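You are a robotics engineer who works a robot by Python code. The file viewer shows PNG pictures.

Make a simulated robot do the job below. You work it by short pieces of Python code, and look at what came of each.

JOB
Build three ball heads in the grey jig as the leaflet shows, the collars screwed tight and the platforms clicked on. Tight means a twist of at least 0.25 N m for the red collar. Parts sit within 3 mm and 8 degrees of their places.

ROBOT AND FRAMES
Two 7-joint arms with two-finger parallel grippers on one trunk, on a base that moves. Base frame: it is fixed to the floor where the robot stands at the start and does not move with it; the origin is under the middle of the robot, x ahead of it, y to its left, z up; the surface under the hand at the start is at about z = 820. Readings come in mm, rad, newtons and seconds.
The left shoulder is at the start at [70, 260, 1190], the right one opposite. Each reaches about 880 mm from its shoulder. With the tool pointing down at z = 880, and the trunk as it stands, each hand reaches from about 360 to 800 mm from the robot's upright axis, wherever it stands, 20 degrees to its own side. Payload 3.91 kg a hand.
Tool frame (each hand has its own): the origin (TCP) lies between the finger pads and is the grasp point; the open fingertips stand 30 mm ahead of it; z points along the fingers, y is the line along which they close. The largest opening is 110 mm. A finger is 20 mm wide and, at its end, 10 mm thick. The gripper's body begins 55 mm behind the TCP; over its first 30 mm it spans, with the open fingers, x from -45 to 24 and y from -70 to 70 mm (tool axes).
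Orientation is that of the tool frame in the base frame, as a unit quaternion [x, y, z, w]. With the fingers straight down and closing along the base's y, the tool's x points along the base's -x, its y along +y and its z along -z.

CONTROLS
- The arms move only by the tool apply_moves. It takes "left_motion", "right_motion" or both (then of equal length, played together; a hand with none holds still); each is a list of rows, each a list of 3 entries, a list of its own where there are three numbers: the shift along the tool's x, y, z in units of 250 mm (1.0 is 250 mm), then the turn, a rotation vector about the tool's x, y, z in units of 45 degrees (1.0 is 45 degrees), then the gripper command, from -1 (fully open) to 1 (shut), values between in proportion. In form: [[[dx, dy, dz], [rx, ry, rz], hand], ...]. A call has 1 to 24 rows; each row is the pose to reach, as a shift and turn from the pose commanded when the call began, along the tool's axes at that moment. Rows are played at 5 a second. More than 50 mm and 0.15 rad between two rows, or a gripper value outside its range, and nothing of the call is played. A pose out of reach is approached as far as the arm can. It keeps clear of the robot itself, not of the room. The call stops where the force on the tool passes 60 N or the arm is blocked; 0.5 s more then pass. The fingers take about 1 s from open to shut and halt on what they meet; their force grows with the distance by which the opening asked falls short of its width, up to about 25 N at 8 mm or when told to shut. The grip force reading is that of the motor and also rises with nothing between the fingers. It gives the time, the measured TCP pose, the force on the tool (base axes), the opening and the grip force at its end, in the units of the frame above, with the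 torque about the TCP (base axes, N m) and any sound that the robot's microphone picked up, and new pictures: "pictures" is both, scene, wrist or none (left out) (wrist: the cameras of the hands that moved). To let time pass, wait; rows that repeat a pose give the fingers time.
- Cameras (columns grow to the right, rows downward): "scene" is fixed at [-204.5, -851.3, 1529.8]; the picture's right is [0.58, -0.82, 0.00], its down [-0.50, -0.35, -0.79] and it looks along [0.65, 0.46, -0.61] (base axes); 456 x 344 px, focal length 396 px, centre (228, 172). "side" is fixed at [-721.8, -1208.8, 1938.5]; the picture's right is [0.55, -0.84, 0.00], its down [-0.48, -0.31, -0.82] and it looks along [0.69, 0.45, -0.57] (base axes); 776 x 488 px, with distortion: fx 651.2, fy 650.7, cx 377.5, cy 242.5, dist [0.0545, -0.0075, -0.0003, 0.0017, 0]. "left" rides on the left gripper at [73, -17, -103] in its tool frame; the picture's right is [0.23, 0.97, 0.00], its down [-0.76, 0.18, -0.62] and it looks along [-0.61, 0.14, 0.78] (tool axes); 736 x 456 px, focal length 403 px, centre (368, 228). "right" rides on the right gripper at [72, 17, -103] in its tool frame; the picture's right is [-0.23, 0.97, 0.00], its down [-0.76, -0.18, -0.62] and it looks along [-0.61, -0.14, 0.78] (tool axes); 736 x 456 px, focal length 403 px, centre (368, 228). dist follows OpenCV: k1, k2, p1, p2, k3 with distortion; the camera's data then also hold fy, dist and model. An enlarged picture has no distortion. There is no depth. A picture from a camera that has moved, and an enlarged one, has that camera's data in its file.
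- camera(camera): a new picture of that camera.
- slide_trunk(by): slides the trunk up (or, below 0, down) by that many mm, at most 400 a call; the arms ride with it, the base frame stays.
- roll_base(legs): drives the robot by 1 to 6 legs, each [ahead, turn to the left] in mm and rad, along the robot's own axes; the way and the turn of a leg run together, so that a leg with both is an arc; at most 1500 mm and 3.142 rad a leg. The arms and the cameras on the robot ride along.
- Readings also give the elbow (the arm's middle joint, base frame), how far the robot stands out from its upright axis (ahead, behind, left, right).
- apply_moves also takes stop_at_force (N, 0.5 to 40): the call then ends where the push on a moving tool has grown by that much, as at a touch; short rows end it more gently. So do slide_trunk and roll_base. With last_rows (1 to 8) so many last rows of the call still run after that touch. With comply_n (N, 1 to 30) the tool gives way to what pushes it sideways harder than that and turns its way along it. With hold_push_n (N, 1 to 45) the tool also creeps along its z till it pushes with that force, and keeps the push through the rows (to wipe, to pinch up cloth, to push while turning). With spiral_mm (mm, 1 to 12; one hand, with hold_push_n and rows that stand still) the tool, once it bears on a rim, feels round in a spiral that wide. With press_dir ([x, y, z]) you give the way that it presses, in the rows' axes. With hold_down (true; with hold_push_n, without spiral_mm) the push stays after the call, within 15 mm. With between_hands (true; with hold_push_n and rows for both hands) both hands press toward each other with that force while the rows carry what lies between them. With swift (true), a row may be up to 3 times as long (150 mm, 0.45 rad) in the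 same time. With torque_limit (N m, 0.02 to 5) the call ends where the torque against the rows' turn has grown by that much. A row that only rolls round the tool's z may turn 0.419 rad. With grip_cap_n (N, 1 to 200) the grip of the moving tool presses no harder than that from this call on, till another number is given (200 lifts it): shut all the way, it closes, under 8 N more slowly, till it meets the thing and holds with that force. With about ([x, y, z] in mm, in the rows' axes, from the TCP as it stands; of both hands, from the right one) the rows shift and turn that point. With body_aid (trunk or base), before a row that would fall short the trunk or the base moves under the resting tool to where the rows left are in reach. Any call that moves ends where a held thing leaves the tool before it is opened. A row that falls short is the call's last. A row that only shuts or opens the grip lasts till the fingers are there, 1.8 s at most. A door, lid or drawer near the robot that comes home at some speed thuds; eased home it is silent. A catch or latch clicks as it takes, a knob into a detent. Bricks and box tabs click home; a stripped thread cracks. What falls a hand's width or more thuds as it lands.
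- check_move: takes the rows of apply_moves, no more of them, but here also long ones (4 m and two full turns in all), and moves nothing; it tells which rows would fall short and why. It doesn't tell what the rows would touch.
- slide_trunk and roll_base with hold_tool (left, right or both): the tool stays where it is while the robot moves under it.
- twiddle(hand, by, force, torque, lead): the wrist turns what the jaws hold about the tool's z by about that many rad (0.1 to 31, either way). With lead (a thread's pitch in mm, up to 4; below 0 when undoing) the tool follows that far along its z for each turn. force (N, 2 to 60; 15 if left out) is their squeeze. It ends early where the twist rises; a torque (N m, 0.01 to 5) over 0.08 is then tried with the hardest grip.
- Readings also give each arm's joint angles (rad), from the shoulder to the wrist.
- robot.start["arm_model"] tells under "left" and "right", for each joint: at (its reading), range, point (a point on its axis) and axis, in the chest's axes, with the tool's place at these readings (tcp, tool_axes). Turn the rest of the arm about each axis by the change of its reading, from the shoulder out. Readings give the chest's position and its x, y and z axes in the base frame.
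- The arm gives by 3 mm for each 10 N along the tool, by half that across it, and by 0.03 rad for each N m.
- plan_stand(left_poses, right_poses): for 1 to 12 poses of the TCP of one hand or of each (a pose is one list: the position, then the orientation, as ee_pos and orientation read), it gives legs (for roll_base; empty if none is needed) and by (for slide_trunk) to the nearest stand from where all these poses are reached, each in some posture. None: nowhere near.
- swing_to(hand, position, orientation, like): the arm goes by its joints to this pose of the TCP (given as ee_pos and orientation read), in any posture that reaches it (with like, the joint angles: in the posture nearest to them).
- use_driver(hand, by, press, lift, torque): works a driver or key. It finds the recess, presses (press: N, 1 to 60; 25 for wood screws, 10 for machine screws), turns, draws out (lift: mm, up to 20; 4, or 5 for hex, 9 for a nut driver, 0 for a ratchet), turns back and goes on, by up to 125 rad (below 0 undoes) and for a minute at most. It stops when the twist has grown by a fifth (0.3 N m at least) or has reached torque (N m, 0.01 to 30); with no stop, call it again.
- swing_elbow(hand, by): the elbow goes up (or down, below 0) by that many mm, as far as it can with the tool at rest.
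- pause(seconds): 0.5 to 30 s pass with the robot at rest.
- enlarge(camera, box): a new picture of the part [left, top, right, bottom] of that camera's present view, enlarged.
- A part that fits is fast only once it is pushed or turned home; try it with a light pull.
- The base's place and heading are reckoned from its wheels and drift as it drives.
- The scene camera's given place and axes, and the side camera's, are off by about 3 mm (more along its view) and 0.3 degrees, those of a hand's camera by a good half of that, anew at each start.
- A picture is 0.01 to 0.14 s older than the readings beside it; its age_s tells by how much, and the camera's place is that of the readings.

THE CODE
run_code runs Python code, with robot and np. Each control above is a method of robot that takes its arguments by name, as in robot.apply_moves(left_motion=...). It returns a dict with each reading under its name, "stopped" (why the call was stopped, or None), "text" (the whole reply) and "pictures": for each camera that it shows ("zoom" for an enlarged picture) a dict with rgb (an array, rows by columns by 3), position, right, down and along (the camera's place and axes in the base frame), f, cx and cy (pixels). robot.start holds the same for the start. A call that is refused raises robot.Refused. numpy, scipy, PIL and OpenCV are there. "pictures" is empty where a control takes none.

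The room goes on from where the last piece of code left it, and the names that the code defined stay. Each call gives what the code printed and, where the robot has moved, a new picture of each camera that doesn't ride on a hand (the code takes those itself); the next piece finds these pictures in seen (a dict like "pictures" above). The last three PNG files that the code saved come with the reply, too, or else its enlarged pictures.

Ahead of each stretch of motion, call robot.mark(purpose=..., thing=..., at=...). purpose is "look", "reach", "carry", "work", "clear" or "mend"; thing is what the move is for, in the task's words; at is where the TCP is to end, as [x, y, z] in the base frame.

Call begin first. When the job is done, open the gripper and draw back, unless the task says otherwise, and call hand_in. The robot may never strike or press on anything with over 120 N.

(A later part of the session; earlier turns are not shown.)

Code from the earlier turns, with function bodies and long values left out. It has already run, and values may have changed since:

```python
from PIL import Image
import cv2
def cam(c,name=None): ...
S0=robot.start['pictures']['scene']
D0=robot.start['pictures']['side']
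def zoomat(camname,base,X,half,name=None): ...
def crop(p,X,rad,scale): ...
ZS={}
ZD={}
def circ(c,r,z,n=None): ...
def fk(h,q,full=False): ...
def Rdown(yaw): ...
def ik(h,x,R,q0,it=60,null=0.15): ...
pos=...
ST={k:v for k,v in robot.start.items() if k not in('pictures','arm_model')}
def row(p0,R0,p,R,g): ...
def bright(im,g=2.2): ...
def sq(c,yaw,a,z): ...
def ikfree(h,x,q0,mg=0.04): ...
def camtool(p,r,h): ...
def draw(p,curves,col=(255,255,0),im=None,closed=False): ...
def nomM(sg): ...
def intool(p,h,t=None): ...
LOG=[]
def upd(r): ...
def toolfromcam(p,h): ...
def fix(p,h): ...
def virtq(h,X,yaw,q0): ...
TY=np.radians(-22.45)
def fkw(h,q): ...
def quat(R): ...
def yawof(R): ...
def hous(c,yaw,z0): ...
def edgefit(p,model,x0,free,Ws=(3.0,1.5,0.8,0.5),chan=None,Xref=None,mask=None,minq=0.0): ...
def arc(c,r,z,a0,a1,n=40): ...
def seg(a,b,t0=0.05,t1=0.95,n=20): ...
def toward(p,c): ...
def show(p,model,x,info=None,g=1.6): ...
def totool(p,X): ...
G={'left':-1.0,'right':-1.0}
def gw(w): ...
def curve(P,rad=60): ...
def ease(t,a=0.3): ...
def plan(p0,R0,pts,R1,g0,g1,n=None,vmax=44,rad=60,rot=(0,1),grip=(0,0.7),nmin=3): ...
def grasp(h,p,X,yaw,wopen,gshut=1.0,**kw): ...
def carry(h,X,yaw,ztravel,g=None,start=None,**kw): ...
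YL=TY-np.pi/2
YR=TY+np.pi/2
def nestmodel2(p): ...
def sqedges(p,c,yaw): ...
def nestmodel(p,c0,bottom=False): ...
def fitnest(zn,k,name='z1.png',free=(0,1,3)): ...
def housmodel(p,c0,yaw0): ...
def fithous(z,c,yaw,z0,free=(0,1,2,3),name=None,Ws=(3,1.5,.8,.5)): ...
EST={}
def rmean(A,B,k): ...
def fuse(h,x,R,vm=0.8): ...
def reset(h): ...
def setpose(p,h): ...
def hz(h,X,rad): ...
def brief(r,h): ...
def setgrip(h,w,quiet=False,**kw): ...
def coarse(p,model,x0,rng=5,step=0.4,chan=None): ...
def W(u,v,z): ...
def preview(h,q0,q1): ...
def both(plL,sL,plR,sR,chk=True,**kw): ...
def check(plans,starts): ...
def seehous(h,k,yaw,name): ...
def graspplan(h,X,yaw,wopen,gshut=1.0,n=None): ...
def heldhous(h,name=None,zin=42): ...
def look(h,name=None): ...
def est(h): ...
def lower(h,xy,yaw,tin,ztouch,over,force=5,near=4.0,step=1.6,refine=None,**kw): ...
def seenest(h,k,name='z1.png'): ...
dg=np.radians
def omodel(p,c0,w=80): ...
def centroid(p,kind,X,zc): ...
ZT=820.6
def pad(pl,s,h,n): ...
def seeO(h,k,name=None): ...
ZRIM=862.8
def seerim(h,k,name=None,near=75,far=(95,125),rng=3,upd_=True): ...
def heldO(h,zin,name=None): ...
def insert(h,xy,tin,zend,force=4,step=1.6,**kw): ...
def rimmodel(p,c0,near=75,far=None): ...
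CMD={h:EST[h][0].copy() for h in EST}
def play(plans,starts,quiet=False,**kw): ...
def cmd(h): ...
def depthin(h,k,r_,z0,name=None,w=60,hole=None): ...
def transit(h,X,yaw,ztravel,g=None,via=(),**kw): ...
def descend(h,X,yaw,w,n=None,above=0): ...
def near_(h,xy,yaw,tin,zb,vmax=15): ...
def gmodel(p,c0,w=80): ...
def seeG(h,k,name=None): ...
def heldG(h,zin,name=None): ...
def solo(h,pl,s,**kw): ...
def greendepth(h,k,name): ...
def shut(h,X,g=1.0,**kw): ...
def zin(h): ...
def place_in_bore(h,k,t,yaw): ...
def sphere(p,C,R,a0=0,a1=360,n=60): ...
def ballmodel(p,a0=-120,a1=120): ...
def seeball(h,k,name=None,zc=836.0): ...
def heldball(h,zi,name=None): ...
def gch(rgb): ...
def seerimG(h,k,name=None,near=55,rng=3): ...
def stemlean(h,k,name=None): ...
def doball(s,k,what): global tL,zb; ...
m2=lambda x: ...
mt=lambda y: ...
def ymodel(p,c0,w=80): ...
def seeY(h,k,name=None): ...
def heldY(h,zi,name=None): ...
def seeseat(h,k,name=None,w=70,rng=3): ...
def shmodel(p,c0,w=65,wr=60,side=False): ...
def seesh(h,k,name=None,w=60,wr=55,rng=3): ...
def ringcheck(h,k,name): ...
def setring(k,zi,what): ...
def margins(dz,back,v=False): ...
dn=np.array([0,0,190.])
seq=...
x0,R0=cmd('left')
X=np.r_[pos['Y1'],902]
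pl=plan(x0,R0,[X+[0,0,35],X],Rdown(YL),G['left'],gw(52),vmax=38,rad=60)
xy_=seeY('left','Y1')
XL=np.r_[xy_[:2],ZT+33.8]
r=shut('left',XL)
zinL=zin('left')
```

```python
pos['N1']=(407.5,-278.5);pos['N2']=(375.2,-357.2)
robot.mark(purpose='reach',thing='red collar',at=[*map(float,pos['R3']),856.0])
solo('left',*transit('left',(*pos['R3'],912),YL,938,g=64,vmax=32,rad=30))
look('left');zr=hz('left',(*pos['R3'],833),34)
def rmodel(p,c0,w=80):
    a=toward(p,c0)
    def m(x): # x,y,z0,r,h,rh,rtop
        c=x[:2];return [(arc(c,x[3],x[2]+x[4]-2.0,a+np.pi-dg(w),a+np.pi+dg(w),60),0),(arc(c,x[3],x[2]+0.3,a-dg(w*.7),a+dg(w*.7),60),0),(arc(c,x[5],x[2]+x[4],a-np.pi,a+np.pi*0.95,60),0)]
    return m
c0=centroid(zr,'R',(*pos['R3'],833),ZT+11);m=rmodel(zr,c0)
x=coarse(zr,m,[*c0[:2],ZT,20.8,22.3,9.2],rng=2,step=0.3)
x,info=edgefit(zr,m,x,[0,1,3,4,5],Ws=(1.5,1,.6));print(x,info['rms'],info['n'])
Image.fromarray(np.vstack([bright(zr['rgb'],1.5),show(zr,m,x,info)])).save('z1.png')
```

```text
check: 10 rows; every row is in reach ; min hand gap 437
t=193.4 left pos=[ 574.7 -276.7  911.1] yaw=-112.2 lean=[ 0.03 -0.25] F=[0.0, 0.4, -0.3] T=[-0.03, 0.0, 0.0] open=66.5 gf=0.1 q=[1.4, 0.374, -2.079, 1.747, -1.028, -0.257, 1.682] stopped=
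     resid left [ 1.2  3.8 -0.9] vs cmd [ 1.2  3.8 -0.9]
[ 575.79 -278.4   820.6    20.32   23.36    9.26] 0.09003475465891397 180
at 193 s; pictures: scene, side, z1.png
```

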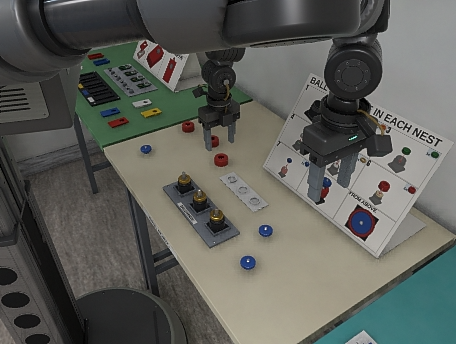

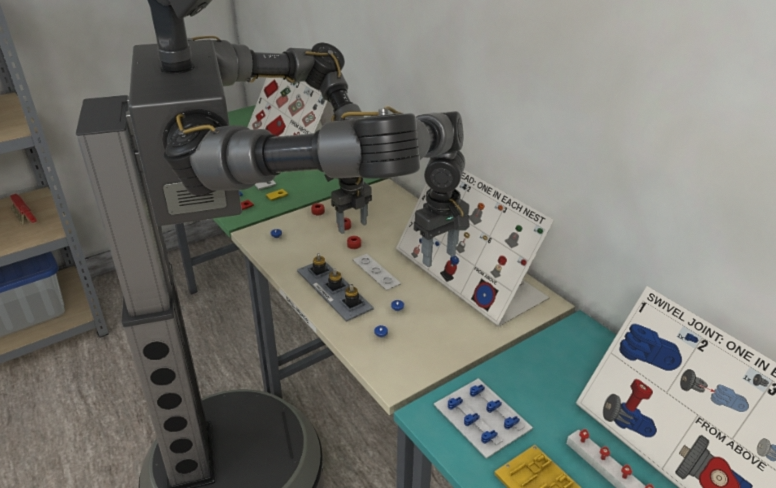

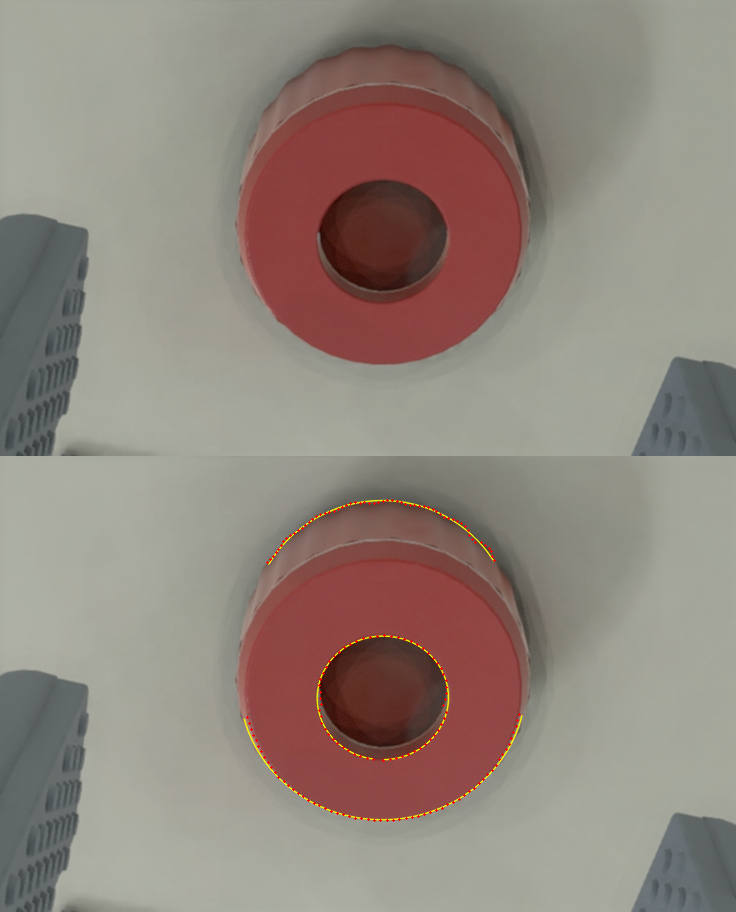

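```python
def rmodel(p,c0,w=55):
    a=toward(p,c0)
    def m(x): # x,y,z0,rtop,h,rh,rb
        c=x[:2];zt=x[2]+x[4]
        return [(arc(c,x[3],zt,a+np.pi-dg(w*.8),a+np.pi+dg(w*.8),40),0),(arc(c,x[3],zt,a-dg(w),a+dg(w),40),0),(arc(c,x[5],zt,a-dg(70),a+dg(70),30),0),(arc(c,x[5],zt,a+np.pi-dg(55),a+np.pi+dg(55),25),0),(arc(c,x[6],x[2]+0.3,a-dg(w*.8),a+dg(w*.8),40),0)]
    return m
m=rmodel(zr,c0);x,info=edgefit(zr,m,[575.9,-278.1,ZT,19.4,22.5,9.26,20.4],[0,1,3,5,6],Ws=(.7,.5,.4));print(x,info['rms'],info['n'])
Image.fromarray(show(zr,m,x,info)).save('z1.png');RD=list(x[3:])
def seeR(h,k,name=None):
    look(h);z=hz(h,(*pos[k],833),34);c0=centroid(z,'R',(*pos[k],833),ZT+11)
    m=rmodel(z,c0);x=coarse(z,m,[*c0[:2],ZT]+RD,rng=1.5,step=0.25);x,info=edgefit(z,m,x,[0,1],Ws=(.6,.4));x2,_=edgefit(z,m,x,[0,1,2],Ws=(.4,));print(k,x[:2],'free z',x2[:3],round(info['rms'],3),info['n'])
    if name: Image.fromarray(show(z,m,x,info)).save(name)
    pos[k]=tuple(x[:2]);return x
def heldR(h,zi,name=None):
    p=look(h);X=p['tcp']+p['R']@[0,0,zi];z=hz(h,X+[0,0,14],33);m=rmodel(z,X,w=48)
    x=coarse(z,m,[*X]+RD,rng=3,step=0.3);x,info=edgefit(z,m,x,[0,1],Ws=(.7,.4));t=totool(z,x[:3]);x2,_=edgefit(z,m,x,[0,1,2],Ws=(.4,))
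    print('held',t,'free z',totool(z,x2[:3]),round(info['rms'],3),info['n'],info['N'])
    if name: Image.fromarray(show(z,m,x,info)).save(name)
    return t,totool(z,x2[:3])
def pickR(k):
    x=seeR('left',k);XL=np.r_[x[:2],ZT+35.5]
    solo('left',*descend('left',XL,YL,56,n=6,above=0.5),quiet=True)
    # fingers still open: look once more, so that the collar is gripped on the tool's axis
    zi=zin('left');t,tf=heldR('left',zi);t=(t+tf)/2
    x0,R0=est('left');X=x0+R0@np.r_[t[:2],0]
    print('   centring',X-x0);assert np.linalg.norm(X-x0)<4
    r=play({'left':([(X,R0,G['left'])] if np.linalg.norm(X-x0)>0.4 else [])+[(X,R0,1.0)]},{'left':(x0,R0)})
    assert 38<r['left_opening']<43
    zi=zin('left');t,tf=heldR('left',zi,'z2.png');return (t+tf)/2
tL=pickR('R3')
```

```text
[ 575.83 -278.61  820.6    19.63   22.5     9.2    20.49] 0.04938809882736289 175
R3 [ 575.73 -278.67] free z [ 575.8  -278.64  820.54] 0.101 172
check: 6 rows; every row is in reach ; min hand gap 505
     resid left [-0.03 -1.03  0.  ] vs cmd [-0.03 -1.03  0.  ]
held [ 1.15 -0.63 36.  ] free z [ 0.36 -0.44 37.66] 0.085 168 175
   centring [-0.21  0.9   0.  ]
t=196.3 left pos=[ 574.8 -278.4  857.4] yaw=-112.2 lean=[ 0.06 -0.1 ] F=[-0.1, 0.0, 0.7] T=[0.0, -0.02, -0.01] open=41.5 gf=24.8 q=[1.306, 0.335, -2.124, 1.599, -0.932, -0.267, 1.583] stopped=
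     resid left [-0.69  0.4   0.8 ] vs cmd [-0.71 -0.33  0.8 ]
held [ 0.04 -0.58 36.44] free z [-0.47 -0.45 37.5 ] 0.07 175 175
at 196 s; pictures: scene, side, z1.png, z2.png
```

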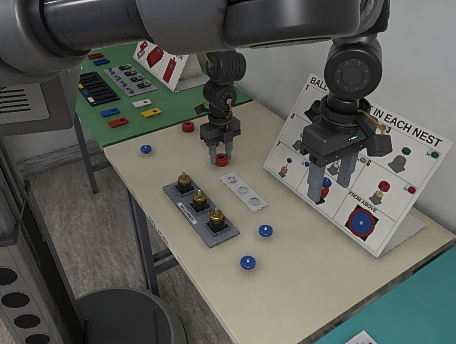

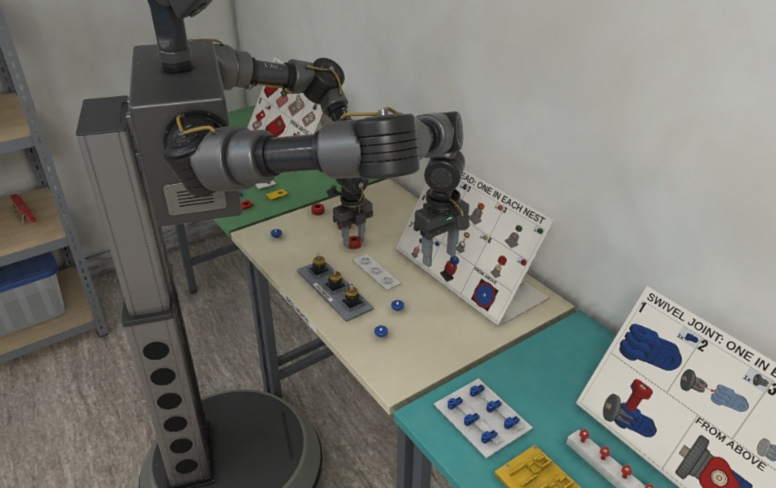

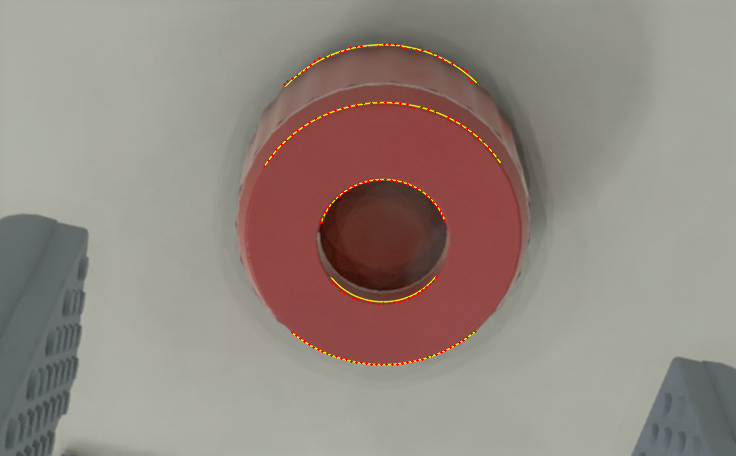

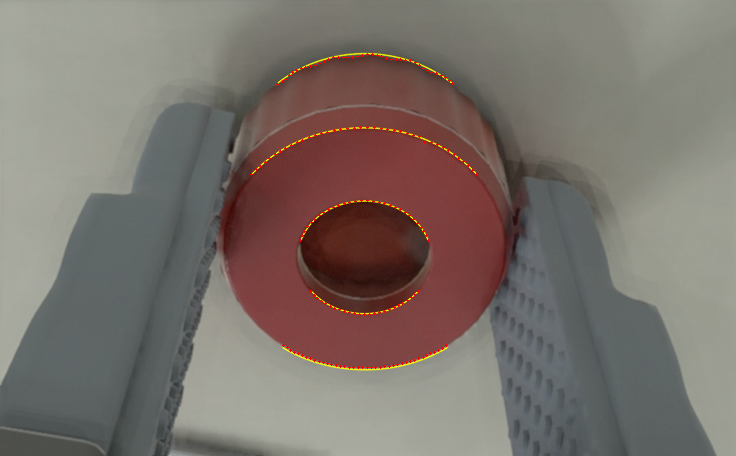

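```python
def collar_on(k,t,what):
    robot.mark(purpose='carry',thing='red collar to the '+what+' housing',at=[*map(float,pos[k]),898])
    solo('left',*transit('left',(*pos[k],942),YL,948,vmax=32,rad=30))
    t1,tf=heldR('left',t[2]);t=np.r_[(t1[:2]+t[:2])/2,t[2]];p0=np.array(pos[k])
    xy=seesh('left',k,'z1.png',w=60,wr=0);assert np.linalg.norm(xy-p0)<2.8
    near_('left',xy,YL,t,ZRIM+14)
    xy2=seesh('left',k,'z2.png',w=38,wr=0);assert np.linalg.norm(xy2-xy)<2.5
    r=insert('left',xy2,t,ZRIM-6,force=4,step=2)
    look('left');z=hz('left',(*pos[k],ZRIM+8),36);Image.fromarray(bright(z['rgb'],1.4)).save('z3.png')
    return t
tL=collar_on('N1',tL,'left')
```

```text
check: 12 rows; every row is in reach ; min hand gap 437
t=199.2 left pos=[ 408.8 -277.9  942.1] yaw=-112.7 lean=[-0.16  0.03] F=[0.0, 0.3, -0.5] T=[0.0, -0.01, -0.01] open=41.5 gf=25.2 q=[1.388, 0.054, -2.047, 2.047, -1.211, -0.379, 2.297] stopped=
     resid left [1.3 0.6 0.1] vs cmd [1.3 0.6 0.1]
held [-0.2  -0.49 36.97] free z [-0.2  -0.49 36.97] 0.101 175 175
housing N1 [ 407.43 -279.47] moved [-0.07 -0.97] 0.026 90 90
     resid left [ 0.03  1.07 -0.17] vs cmd [ 0.03  1.07 -0.17]
housing N1 [ 408.1  -279.13] moved [ 0.6  -0.63] 0.025 90 90
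   last correction [  0.74  -0.75 -19.83]
t=202.7 left pos=[ 407.7 -279.4  901.8] yaw=-112.7 lean=[-0.13  0.19] F=[-0.6, 0.8, 0.1] T=[-0.01, 0.0, 0.02] open=41.5 gf=24.8 q=[1.3, 0.056, -2.082, 1.934, -1.162, -0.431, 2.185] stopped=stopped in row 9 (left hand): the force on the tool changed by as much as was asked; the c
     resid left [-1.04 -0.25  8.03] vs cmd [-1.03  0.5   7.92]
   held point [ 407.08 -279.28  864.83] aim 856.8 tips z 871.8
at 203 s; pictures: scene, side, z1.png, z2.png, z3.png
```

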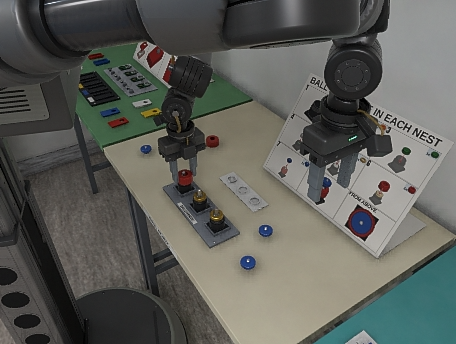

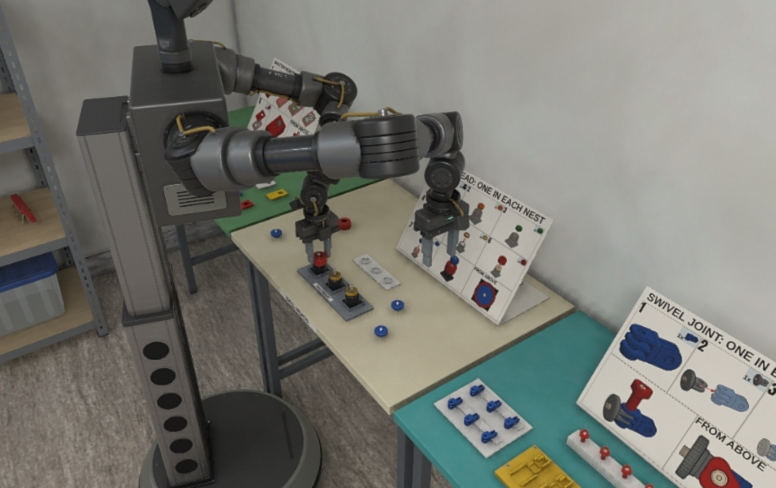

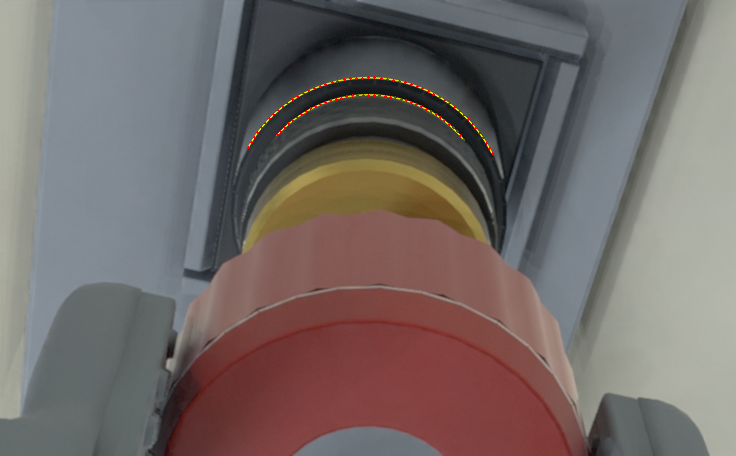

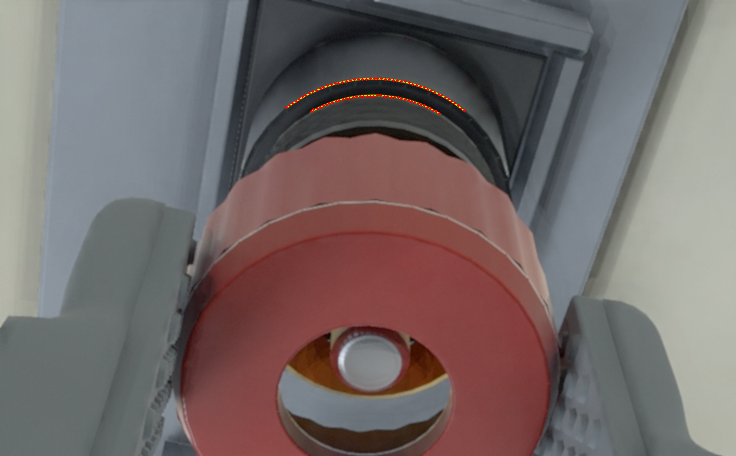

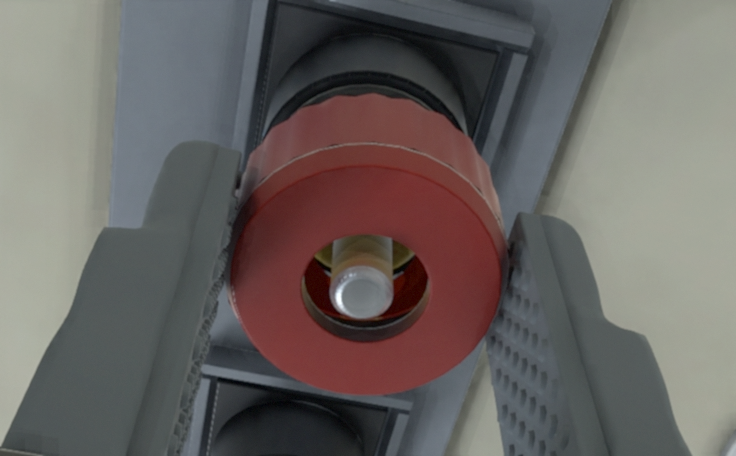

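```python
def sideviews(k,zc=865,name='z1.png',rad=38):
    ims=[]
    for c_,b_,hf in(('side',D0,40),('scene',S0,28)):
        zs=zoomat(c_,b_,(*pos[k],zc),hf);ims.append(bright(crop(zs,(*pos[k],zc),rad,9)['rgb'],1.5))
    Image.fromarray(np.hstack(ims)).save(name)
sideviews('N1')
t1,tf=heldR('left',tL[2])
xy=seesh('left','N1','z2.png',w=30,wr=0);print('offset',xy-(EST['left'][0]+EST['left'][1]@t1)[:2])
```

```text
held [-0.3  -0.44 36.97] free z [-0.46 -0.4  37.28] 0.07 175 175
housing N1 [ 406.76 -278.62] moved [-0.74 -0.12] 0.027 90 90
offset [-0.34  0.77]
at 203 s; pictures: z1.png, z2.png
```

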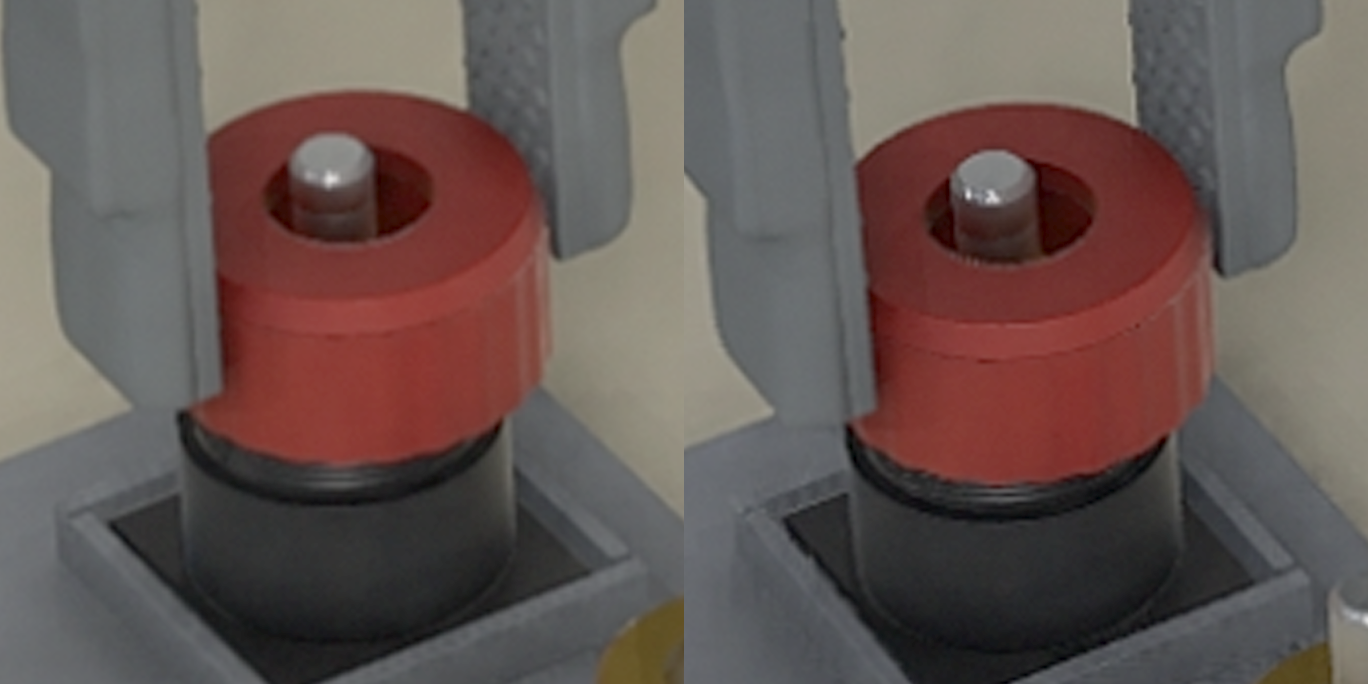

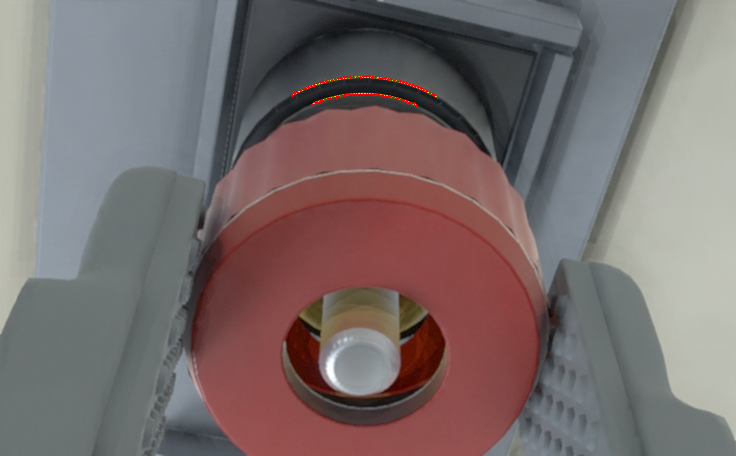

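```python
def relfit(k,ztop,names=None):
    """rays to collar-top centre, housing-shoulder centre and stem top in the hand, side and scene cameras"""
    look('left');res={};ims=[]
    views={'hand':hz('left',(*pos[k],ZRIM+6),36)}
    for c_,b_,hf in(('side',D0,40),('scene',S0,28)): views[c_]=crop(zoomat(c_,b_,(*pos[k],865),hf),(*pos[k],865),38,6)
    for nm,z in views.items():
        a=toward(z,pos[k]);rg=3 if nm=='hand' else 8
        mc=lambda x:[(arc(x[:2],9.2,x[2],a-dg(85),a+dg(85),30),1),(arc(x[:2],19.6,x[2],a-dg(35),a+dg(45),30),0),(arc(x[:2],19.6,x[2],a+dg(140),a+dg(215),30),0)]
        xc=coarse(z,mc,[*pos[k],ztop],rng=rg,step=0.4);xc,i1=edgefit(z,mc,xc,[0,1],Ws=(.8,.5))
        if nm=='hand': ms=lambda x:[(arc(x[:2],18.44,x[2],a-dg(32),a+dg(32),40),1),(arc(x[:2],16.32,x[2],a-dg(25),a+dg(25),30),-1)]
        else:
            def ms(x):
                o=[(arc(x[:2],18.44,x[2],a-dg(60),a+dg(60),40),1)]
                for s_ in(1,-1):
                    P=np.r_[x[:2]+18.44*np.array([np.cos(a+s_*np.pi/2),np.sin(a+s_*np.pi/2)]),x[2]];o.append((seg(P-[0,0,1],P-[0,0,9]),0))
                return o
        xs=coarse(z,ms,[*xc[:2],ZRIM-11.15],rng=4,step=0.3);xs,i2=edgefit(z,ms,xs,[0,1],Ws=(.7,.5))
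        ims.append(cv2.resize(draw(z,[c for c,_ in ms(xs)],im=show(z,mc,xc,None,1.5)),None,fx=1,fy=1))
        res[nm]=(z,xc,xs,a);d=xs[:2]-xc[:2];print(nm,'housing - collar: across',round(d@[-np.sin(a),np.cos(a)],2),'toward',round(d@[np.cos(a),np.sin(a)],2))
    A=[];b=[]
    for nm,(z,xc,xs,a) in res.items():
        d=xs[:2]-xc[:2];v=z['position']-xc;tn=np.linalg.norm(v[:2])/v[2];e1=np.array([np.cos(a),np.sin(a)]);e2=np.array([-e1[1],e1[0]])
        A+=[[*e2,0],[*(e1*np.cos(np.arctan(tn))),-np.sin(np.arctan(tn))]];b+=[d@e2,d@e1*np.cos(np.arctan(tn))]
    s_,*_=np.linalg.lstsq(np.array(A),np.array(b),rcond=None);print('housing - collar xy, extra dz',s_,'resid',np.array(A)@s_-b)
    if names: Image.fromarray(np.hstack(ims)).save(names)
    return s_
s_=relfit('N1',864.8+22.5,'z1.png')
```

```text
hand housing - collar: across 0.5 toward 0.72
side housing - collar: across -2.13 toward -2.37
scene housing - collar: across -2.2 toward -0.91
housing - collar xy, extra dz [-0.75  1.81  0.87] resid [ 0.57  0.31  0.26  0.34  0.37 -0.56]
at 203 s; pictures: z1.png
```

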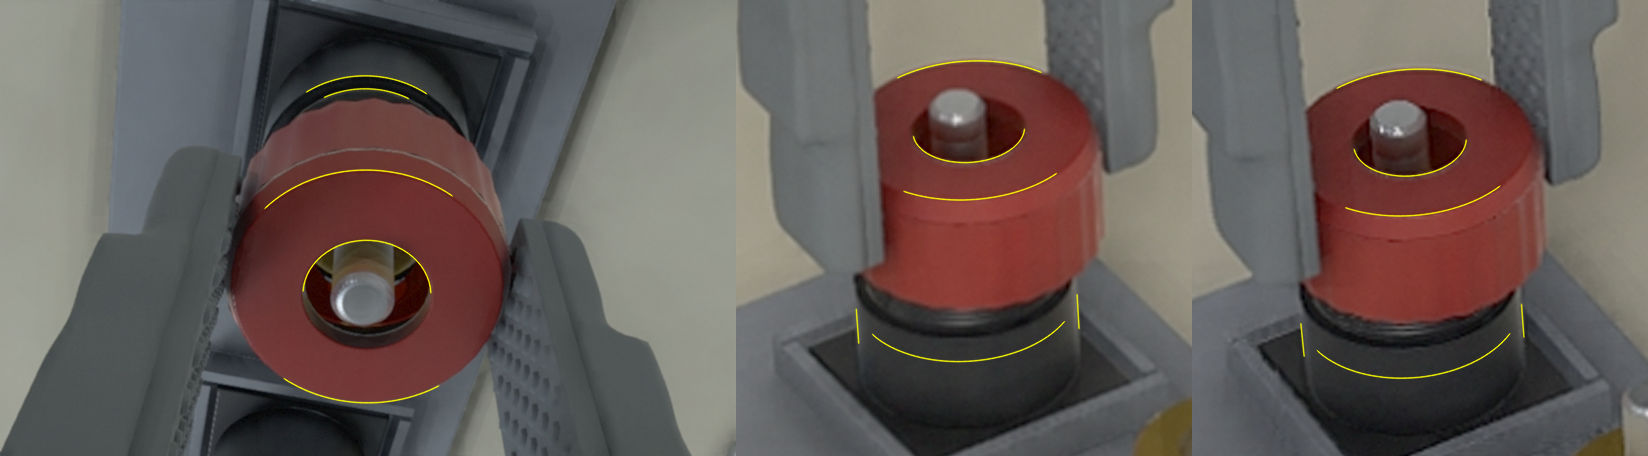

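```python
p=cam('left');print(toolfromcam(p,'left')[0],EST['left'][0],CMD['left'])
r=upd(robot.pause(seconds=0.5));brief(r,'left')
p=cam('left');print(toolfromcam(p,'left')[0])
print(r['chest position'],r['chest axes'])
for l in LOG[-5:]: print(l['time_s'],l['left_ee_pos'],l['left_joint angles'],l['chest position'])
def fkcheck(l):
    x=np.array(l['chest axes']);c=np.array(l['chest position']);return x.T@fk('left',l['left_joint angles'])[0]+c-np.array(l['left_ee_pos'])
print([fkcheck(l).round(1).tolist() for l in LOG[-12:]])
```

```text
[ 410.81 -278.51  901.66] [ 407.7 -279.4  901.8] [ 408.52 -279.8   901.8 ]
t=203.2 left pos=[ 407.7 -279.4  901.8] yaw=-112.7 lean=[-0.13  0.19] F=[-0.49, 0.17, 0.53] T=[0.04, 0.02, -0.01] open=41.5 gf=25.0 q=[1.3, 0.056, -2.082, 1.934, -1.162, -0.433, 2.185] stopped=
[ 410.85 -278.51  901.55]
[121.2, -107.3, 1374.7] [[0.748, -0.6637, -0.0001], [0.6637, 0.748, 0.0001], [0.0, -0.0002, 1.0]]
196.3 [574.8, -278.4, 857.4] [1.306, 0.335, -2.124, 1.599, -0.932, -0.267, 1.583] [121.0, -107.5, 1373.9]
199.2 [408.8, -277.9, 942.1] [1.388, 0.054, -2.047, 2.047, -1.211, -0.379, 2.297] [121.5, -107.4, 1374.7]
200.3 [408.0, -278.4, 913.6] [1.325, 0.054, -2.073, 1.97, -1.178, -0.421, 2.224] [121.4, -107.3, 1374.7]
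202.7 [407.7, -279.4, 901.8] [1.3, 0.056, -2.082, 1.934, -1.162, -0.431, 2.185] [121.3, -107.3, 1374.6]
203.2 [407.7, -279.4, 901.8] [1.3, 0.056, -2.082, 1.934, -1.162, -0.433, 2.185] [121.2, -107.3, 1374.7]
[[0.3, 0.4, -0.4], [-0.3, 0.9, -0.2], [0.2, 0.2, -0.2], [1.1, 0.8, -1.0], [0.8, 0.3, -1.0], [-0.2, 0.5, -0.3], [0.3, 0.8, 0.1], [0.4, 0.1, -0.9], [0.4, 0.9, 0.7], [-0.3, -0.1, 0.5], [0.3, 0.3, 0.3], [0.4, -0.0, 0.4]]
at 203 s; pictures: scene, side
```

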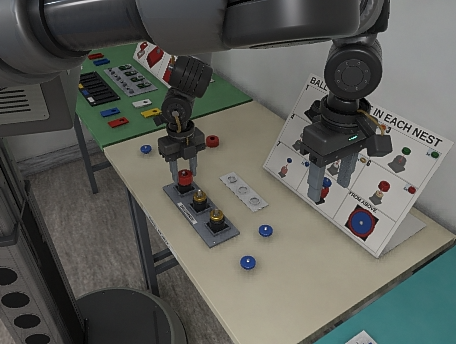

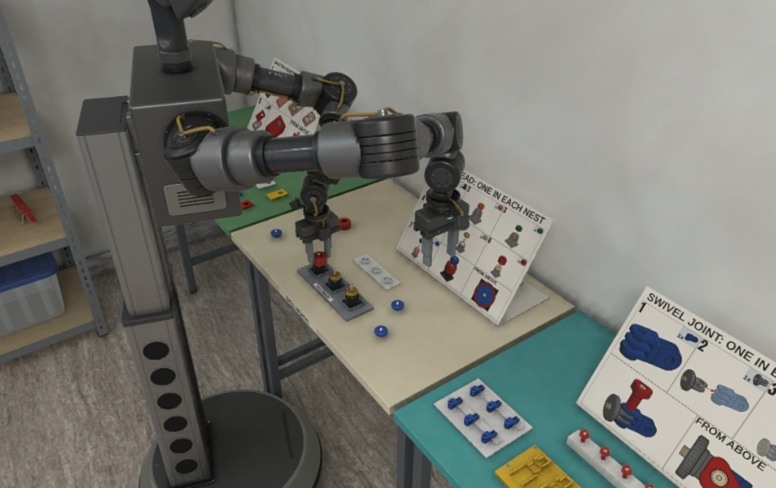

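```python
def overlay(k,t,name='z1.png'):
    ims=[];x0,R0=est('left');C=x0+R0@t;c=np.array(pos[k])
    for c_,b_,hf,sh in(('side',D0,40,0),('scene',S0,28,0)):
        z=crop(zoomat(c_,b_,(*c,865),hf),(*c,865),42,9);a=toward(z,c)
        hm=lambda x:[(arc(x[:2],18.44,x[2]+24,a-dg(70),a+dg(70)),1),(arc(x[:2],18.44,x[2]+5,a-dg(50),a+dg(50)),0)]+[(seg(np.r_[x[:2]+18.44*np.array([np.cos(a+s_),np.sin(a+s_)]),x[2]+8],np.r_[x[:2]+18.44*np.array([np.cos(a+s_),np.sin(a+s_)]),x[2]+22]),0) for s_ in(np.pi/2,-np.pi/2)]
        x=coarse(z,hm,[*c,829.0],rng=8,step=0.4);x,info=edgefit(z,hm,x,[0,1],Ws=(.8,.5));d=np.r_[x[:2]-c,0];print(c_,'bias',d,info['rms'])
        cur=[cv for cv,_ in hm(x)]+[sq(c,TY,49,835)[[0,1,2,3,0]]+d]
        im=draw(z,cur,im=bright(z['rgb'],1.5))
        col=[circ(C,9.2,C[2]+22.5)+d,circ(C,19.6,C[2]+22.5)+d,arc(C,20.9,C[2],a-dg(80),a+dg(80))+d,circ(c,3.25,890.2)+d]
        for s_ in(1,-1): col.append(np.array([[10,s_*21.3,10],[10,s_*21.3,30],[-10,s_*21.3,30],[-10,s_*21.3,10]])@R0.T+x0+d)
        ims.append(draw(z,col,col=(0,255,255),im=im))
    Image.fromarray(np.hstack(ims)).save(name)
overlay('N1',np.array([-0.3,-0.44,36.97]))
```

```text
side bias [2.83 2.76 0.  ] 0.1273799829089143
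scene bias [-0.45  3.21  0.  ] 0.12980364894975943
at 203 s; pictures: z1.png
```

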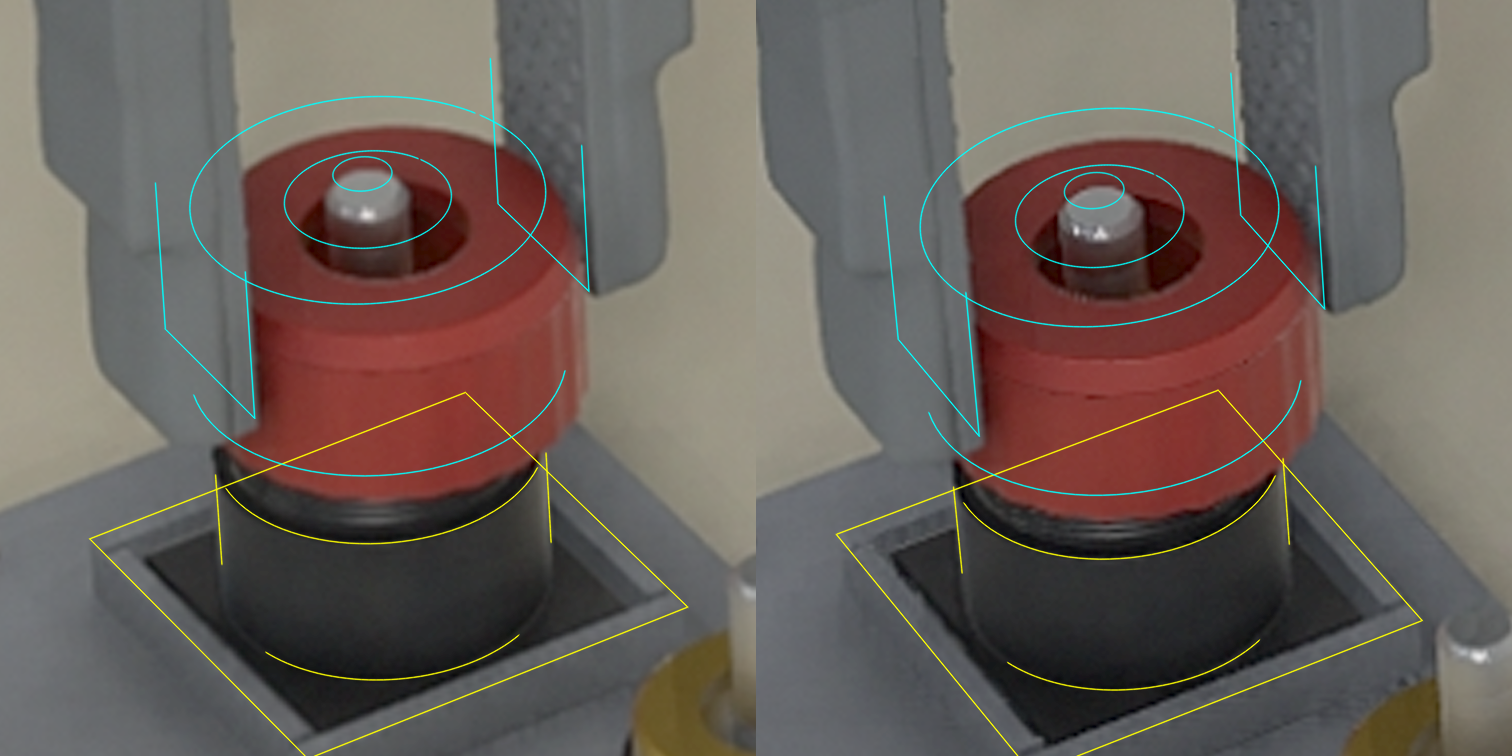

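```python
for k_ in('R2','R1','R3'):
  for z in(ZD[k_],ZS[k_]):
    c=np.array(pos[k_])+[1.5,2.5];a=toward(z,c)
    def m(x): # x,y,z0,rtop,h,rh,rb
        zt=x[2]+x[4];o=[(arc(x[:2],x[3],zt,a+dg(110),a+dg(250),40),0),(arc(x[:2],x[3],zt,a-dg(45),a+dg(45),30),0),(arc(x[:2],x[5],zt,a-dg(85),a+dg(85),30),0),(arc(x[:2],x[6],x[2]+0.2,a-dg(65),a+dg(65),40),0)]
        for s_ in(np.pi/2,-np.pi/2):
            P=np.r_[x[:2]+(x[6]+0.15)*np.array([np.cos(a+s_),np.sin(a+s_)]),x[2]];o.append((seg(P+[0,0,2],P+[0,0,15]),0))
        return o
    x=coarse(z,m,[*c,ZT,19.9,21,9.3,21.0],rng=5,step=0.4);x,info=edgefit(z,m,x,[0,1,3,4,5,6],Ws=(1.2,.9,.8));print(k_,x,round(info['rms'],2))
cz_=crop(z,(*x[:2],831),30,12);Image.fromarray(show(cz_,m,x,None,1.3)).save('z1.png')
```

```text
R2 [ 642.43 -195.5   820.6    19.56   21.2     9.1    21.27] 0.07
R2 [ 638.63 -194.84  820.6    19.64   21.19    9.18   21.2 ] 0.04
R1 [666.06 -74.61 820.6   19.67  21.5    9.18  21.11] 0.09
R1 [662.28 -73.92 820.6   19.97  21.32   9.2   21.09] 0.07
R3 [ 575.9  -278.68  820.6    19.62   21.38    9.09   21.04] 0.07
R3 [ 572.49 -277.78  820.6    19.61   21.33    9.25   21.11] 0.05
at 203 s; pictures: z1.png
```

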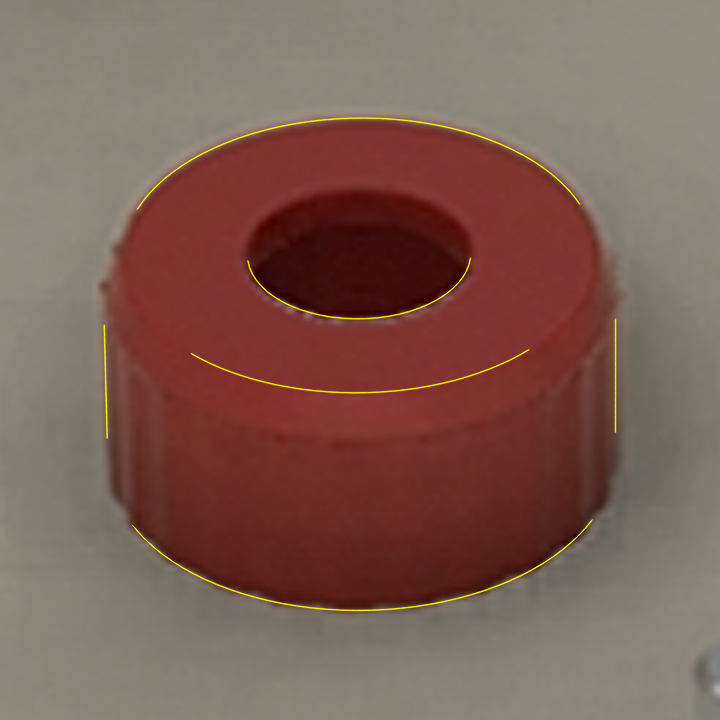

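```python
RD=[19.72,21.3,9.22,21.0]
t1,tf=heldR('left',36.7);tL=np.array([-1.2,-0.3,36.7])
x1,Rm=est('left');d=np.array([-0.2,1.9,0.2])
pl=[(x1+d,Rm,1.0)]*2+[(x1+d-[0,0,1.5*(i+1)],Rm,1.0) for i in range(6)]
r=play({'left':pl},{'left':(x1,Rm)},stop_at_force=4)
print('collar bottom',EST['left'][0][2]-36.7)
overlay('N1',np.array([-1.2,-0.3,37.9]))
look('left');z=hz('left',(*pos['N1'],ZRIM+8),36);Image.fromarray(bright(z['rgb'],1.4)).save('z3.png')
```

```text
held [-0.83 -0.3  36.7 ] free z [-0.77 -0.31 36.6 ] 0.063 175 175
t=205.2 left pos=[ 409.4 -278.1  896.5] yaw=-112.7 lean=[-0.16  0.03] F=[0.1, 0.2, 0.3] T=[-0.03, 0.02, 0.01] open=41.5 gf=25.0 q=[1.288, 0.063, -2.087, 1.929, -1.157, -0.443, 2.175] stopped=stopped in row 8 (left hand): the force on the tool changed by as much as was asked; the c
     resid left [ 1.9 -0.6  3.5] vs cmd [ 1.08 -0.2   3.5 ]
collar bottom 859.8
side bias [3.36 2.54 0.  ] 0.14090226595871227
scene bias [0.14 2.99 0.  ] 0.11984641992231697
at 205 s; pictures: scene, side, z1.png, z3.png
```

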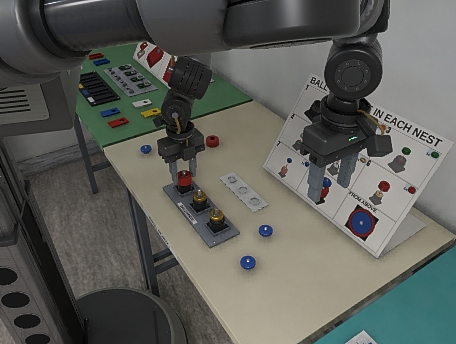

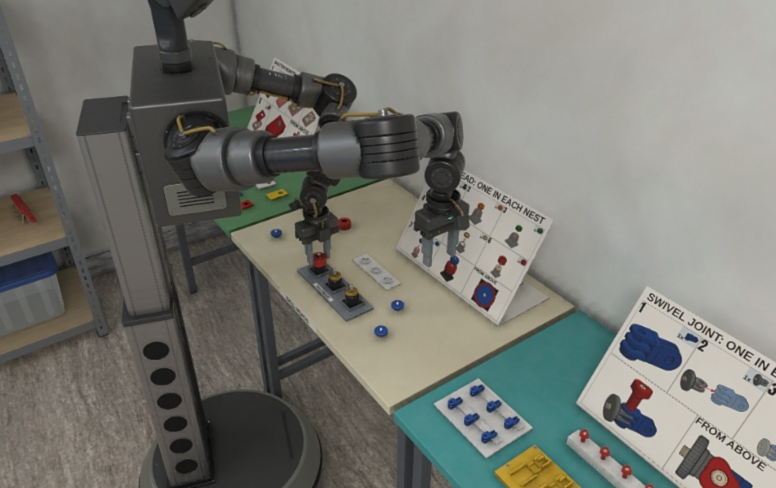

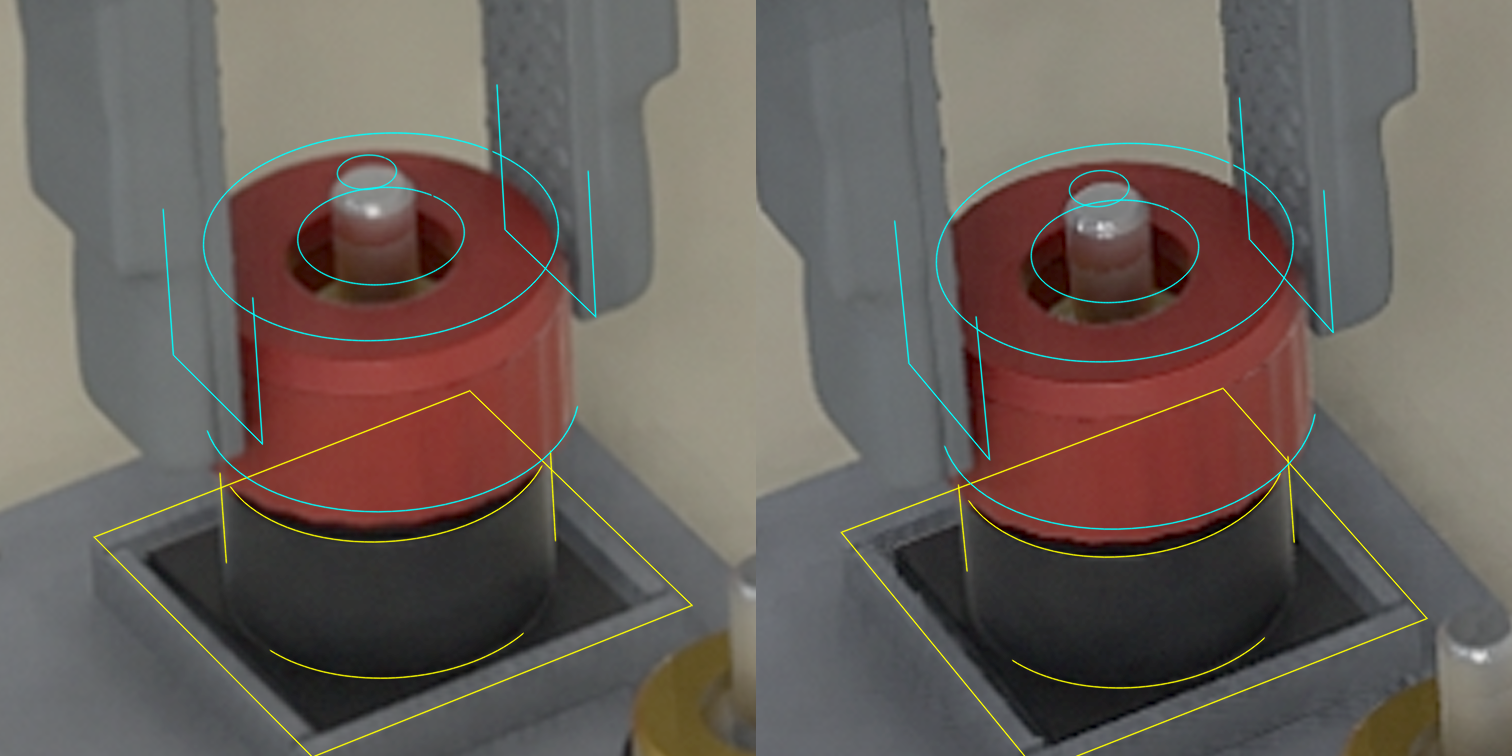

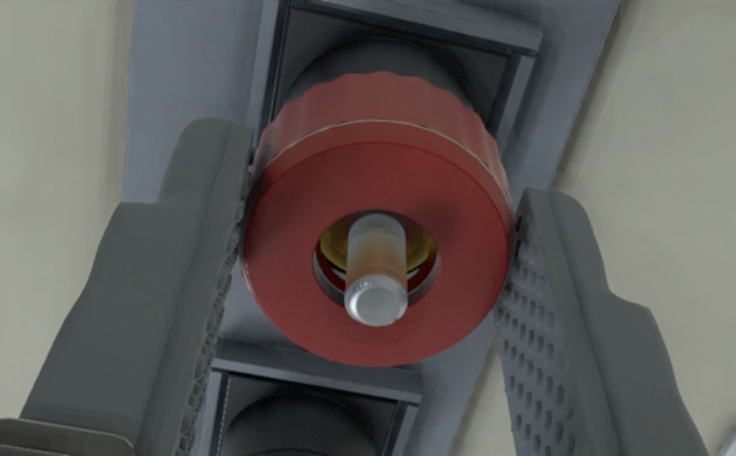

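```python
def after(h,r):
    upd(r)
    for hh in('left','right'): reset(hh)
    CMD[h]=EST[h][0].copy();brief(r,h);return r
def turnrows(ang,g,vmax=0.38,dz=0.0,a=0.2):
    for N in range(2,60):
        f=ease(np.arange(N+1)/N,a)
        if np.abs(np.diff(f)*ang).max()<=vmax: break
    return [[[0.,0.,float(dz*v/250)],[0.,0.,float(ang*v/(np.pi/4))],float(g)] for v in f[1:]]
robot.mark(purpose='work',thing='screw the red collar onto the left housing',at=[float(v) for v in EST['left'][0]-[0,0,4]])
print(ST["left joints allow a turn about the tool's z of"])
rows_=turnrows(4.9,1.0)
print(robot.check_move(left_motion=rows_)['text'])
z0_=EST['left'][0][2]
try:
    r=after('left',robot.apply_moves(left_motion=rows_,hold_push_n=4,torque_limit=0.25,about=[-0.9,-0.1,0]))
except robot.Refused as ex_: print('refused',ex_)
else:
    print(r['text']);print('dz',EST['left'][0][2]-z0_)
    sideviews('N1');look('left','l.png')
```

```text
[5.236, -0.873]
every row is in reach
t=209.0 left pos=[ 407.3 -277.3  895.4] yaw=-33.2 lean=[0.18 0.19] F=[-0.9, 1.6, 3.2] T=[0.03, 0.02, 0.04] open=41.5 gf=24.7 q=[1.543, -0.187, -2.51, 1.958, -0.686, -0.33, -2.569] stopped=
time_s: 209.0
left_ee_pos: [407.3, -277.3, 895.4]
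left_orientation: [0.286, 0.958, 0.002, 0.001]
left_wrist_force: [-0.9, 1.6, 3.2]
left_torque: [0.03, 0.02, 0.04]
left_opening: 41.5
left_grasp_force: 24.7
left_joint angles: [1.543, -0.187, -2.51, 1.958, -0.686, -0.33, -2.569]
left_elbow: [560.3, -270.1, 1339.1]
right_ee_pos: [298.2, -701.6, 1136.2]
right_orientation: [-0.556, 0.831, 0.001, -0.002]
right_wrist_force: [0.0, -0.7, 0.1]
right_torque: [0.0, 0.04, 0.0]
right_opening: 55.2
right_grasp_force: 0.2
right_joint angles: [1.948, 0.695, -2.119, 1.778, -1.222, 0.22, 0.709]
right_elbow: [70.5, -707.8, 1473.7]
left joints allow a turn about the tool's z of: [0.349, -5.76]
trunk travel left (down, up): [-884.0, 56.0]
robot x, y, heading: [120.9, -108.5, -0.725]
stands out: [588.0, 284.0, 327.0, 563.0]
chest position: [120.9, -107.3, 1374.0]
chest axes: [[0.748, -0.6637, 0.0003], [0.6637, 0.748, 0.0], [-0.0003, 0.0002, 1.0]]
dz -1.1000000000000227
at 209 s; pictures: scene, side, z1.png, l.png
```

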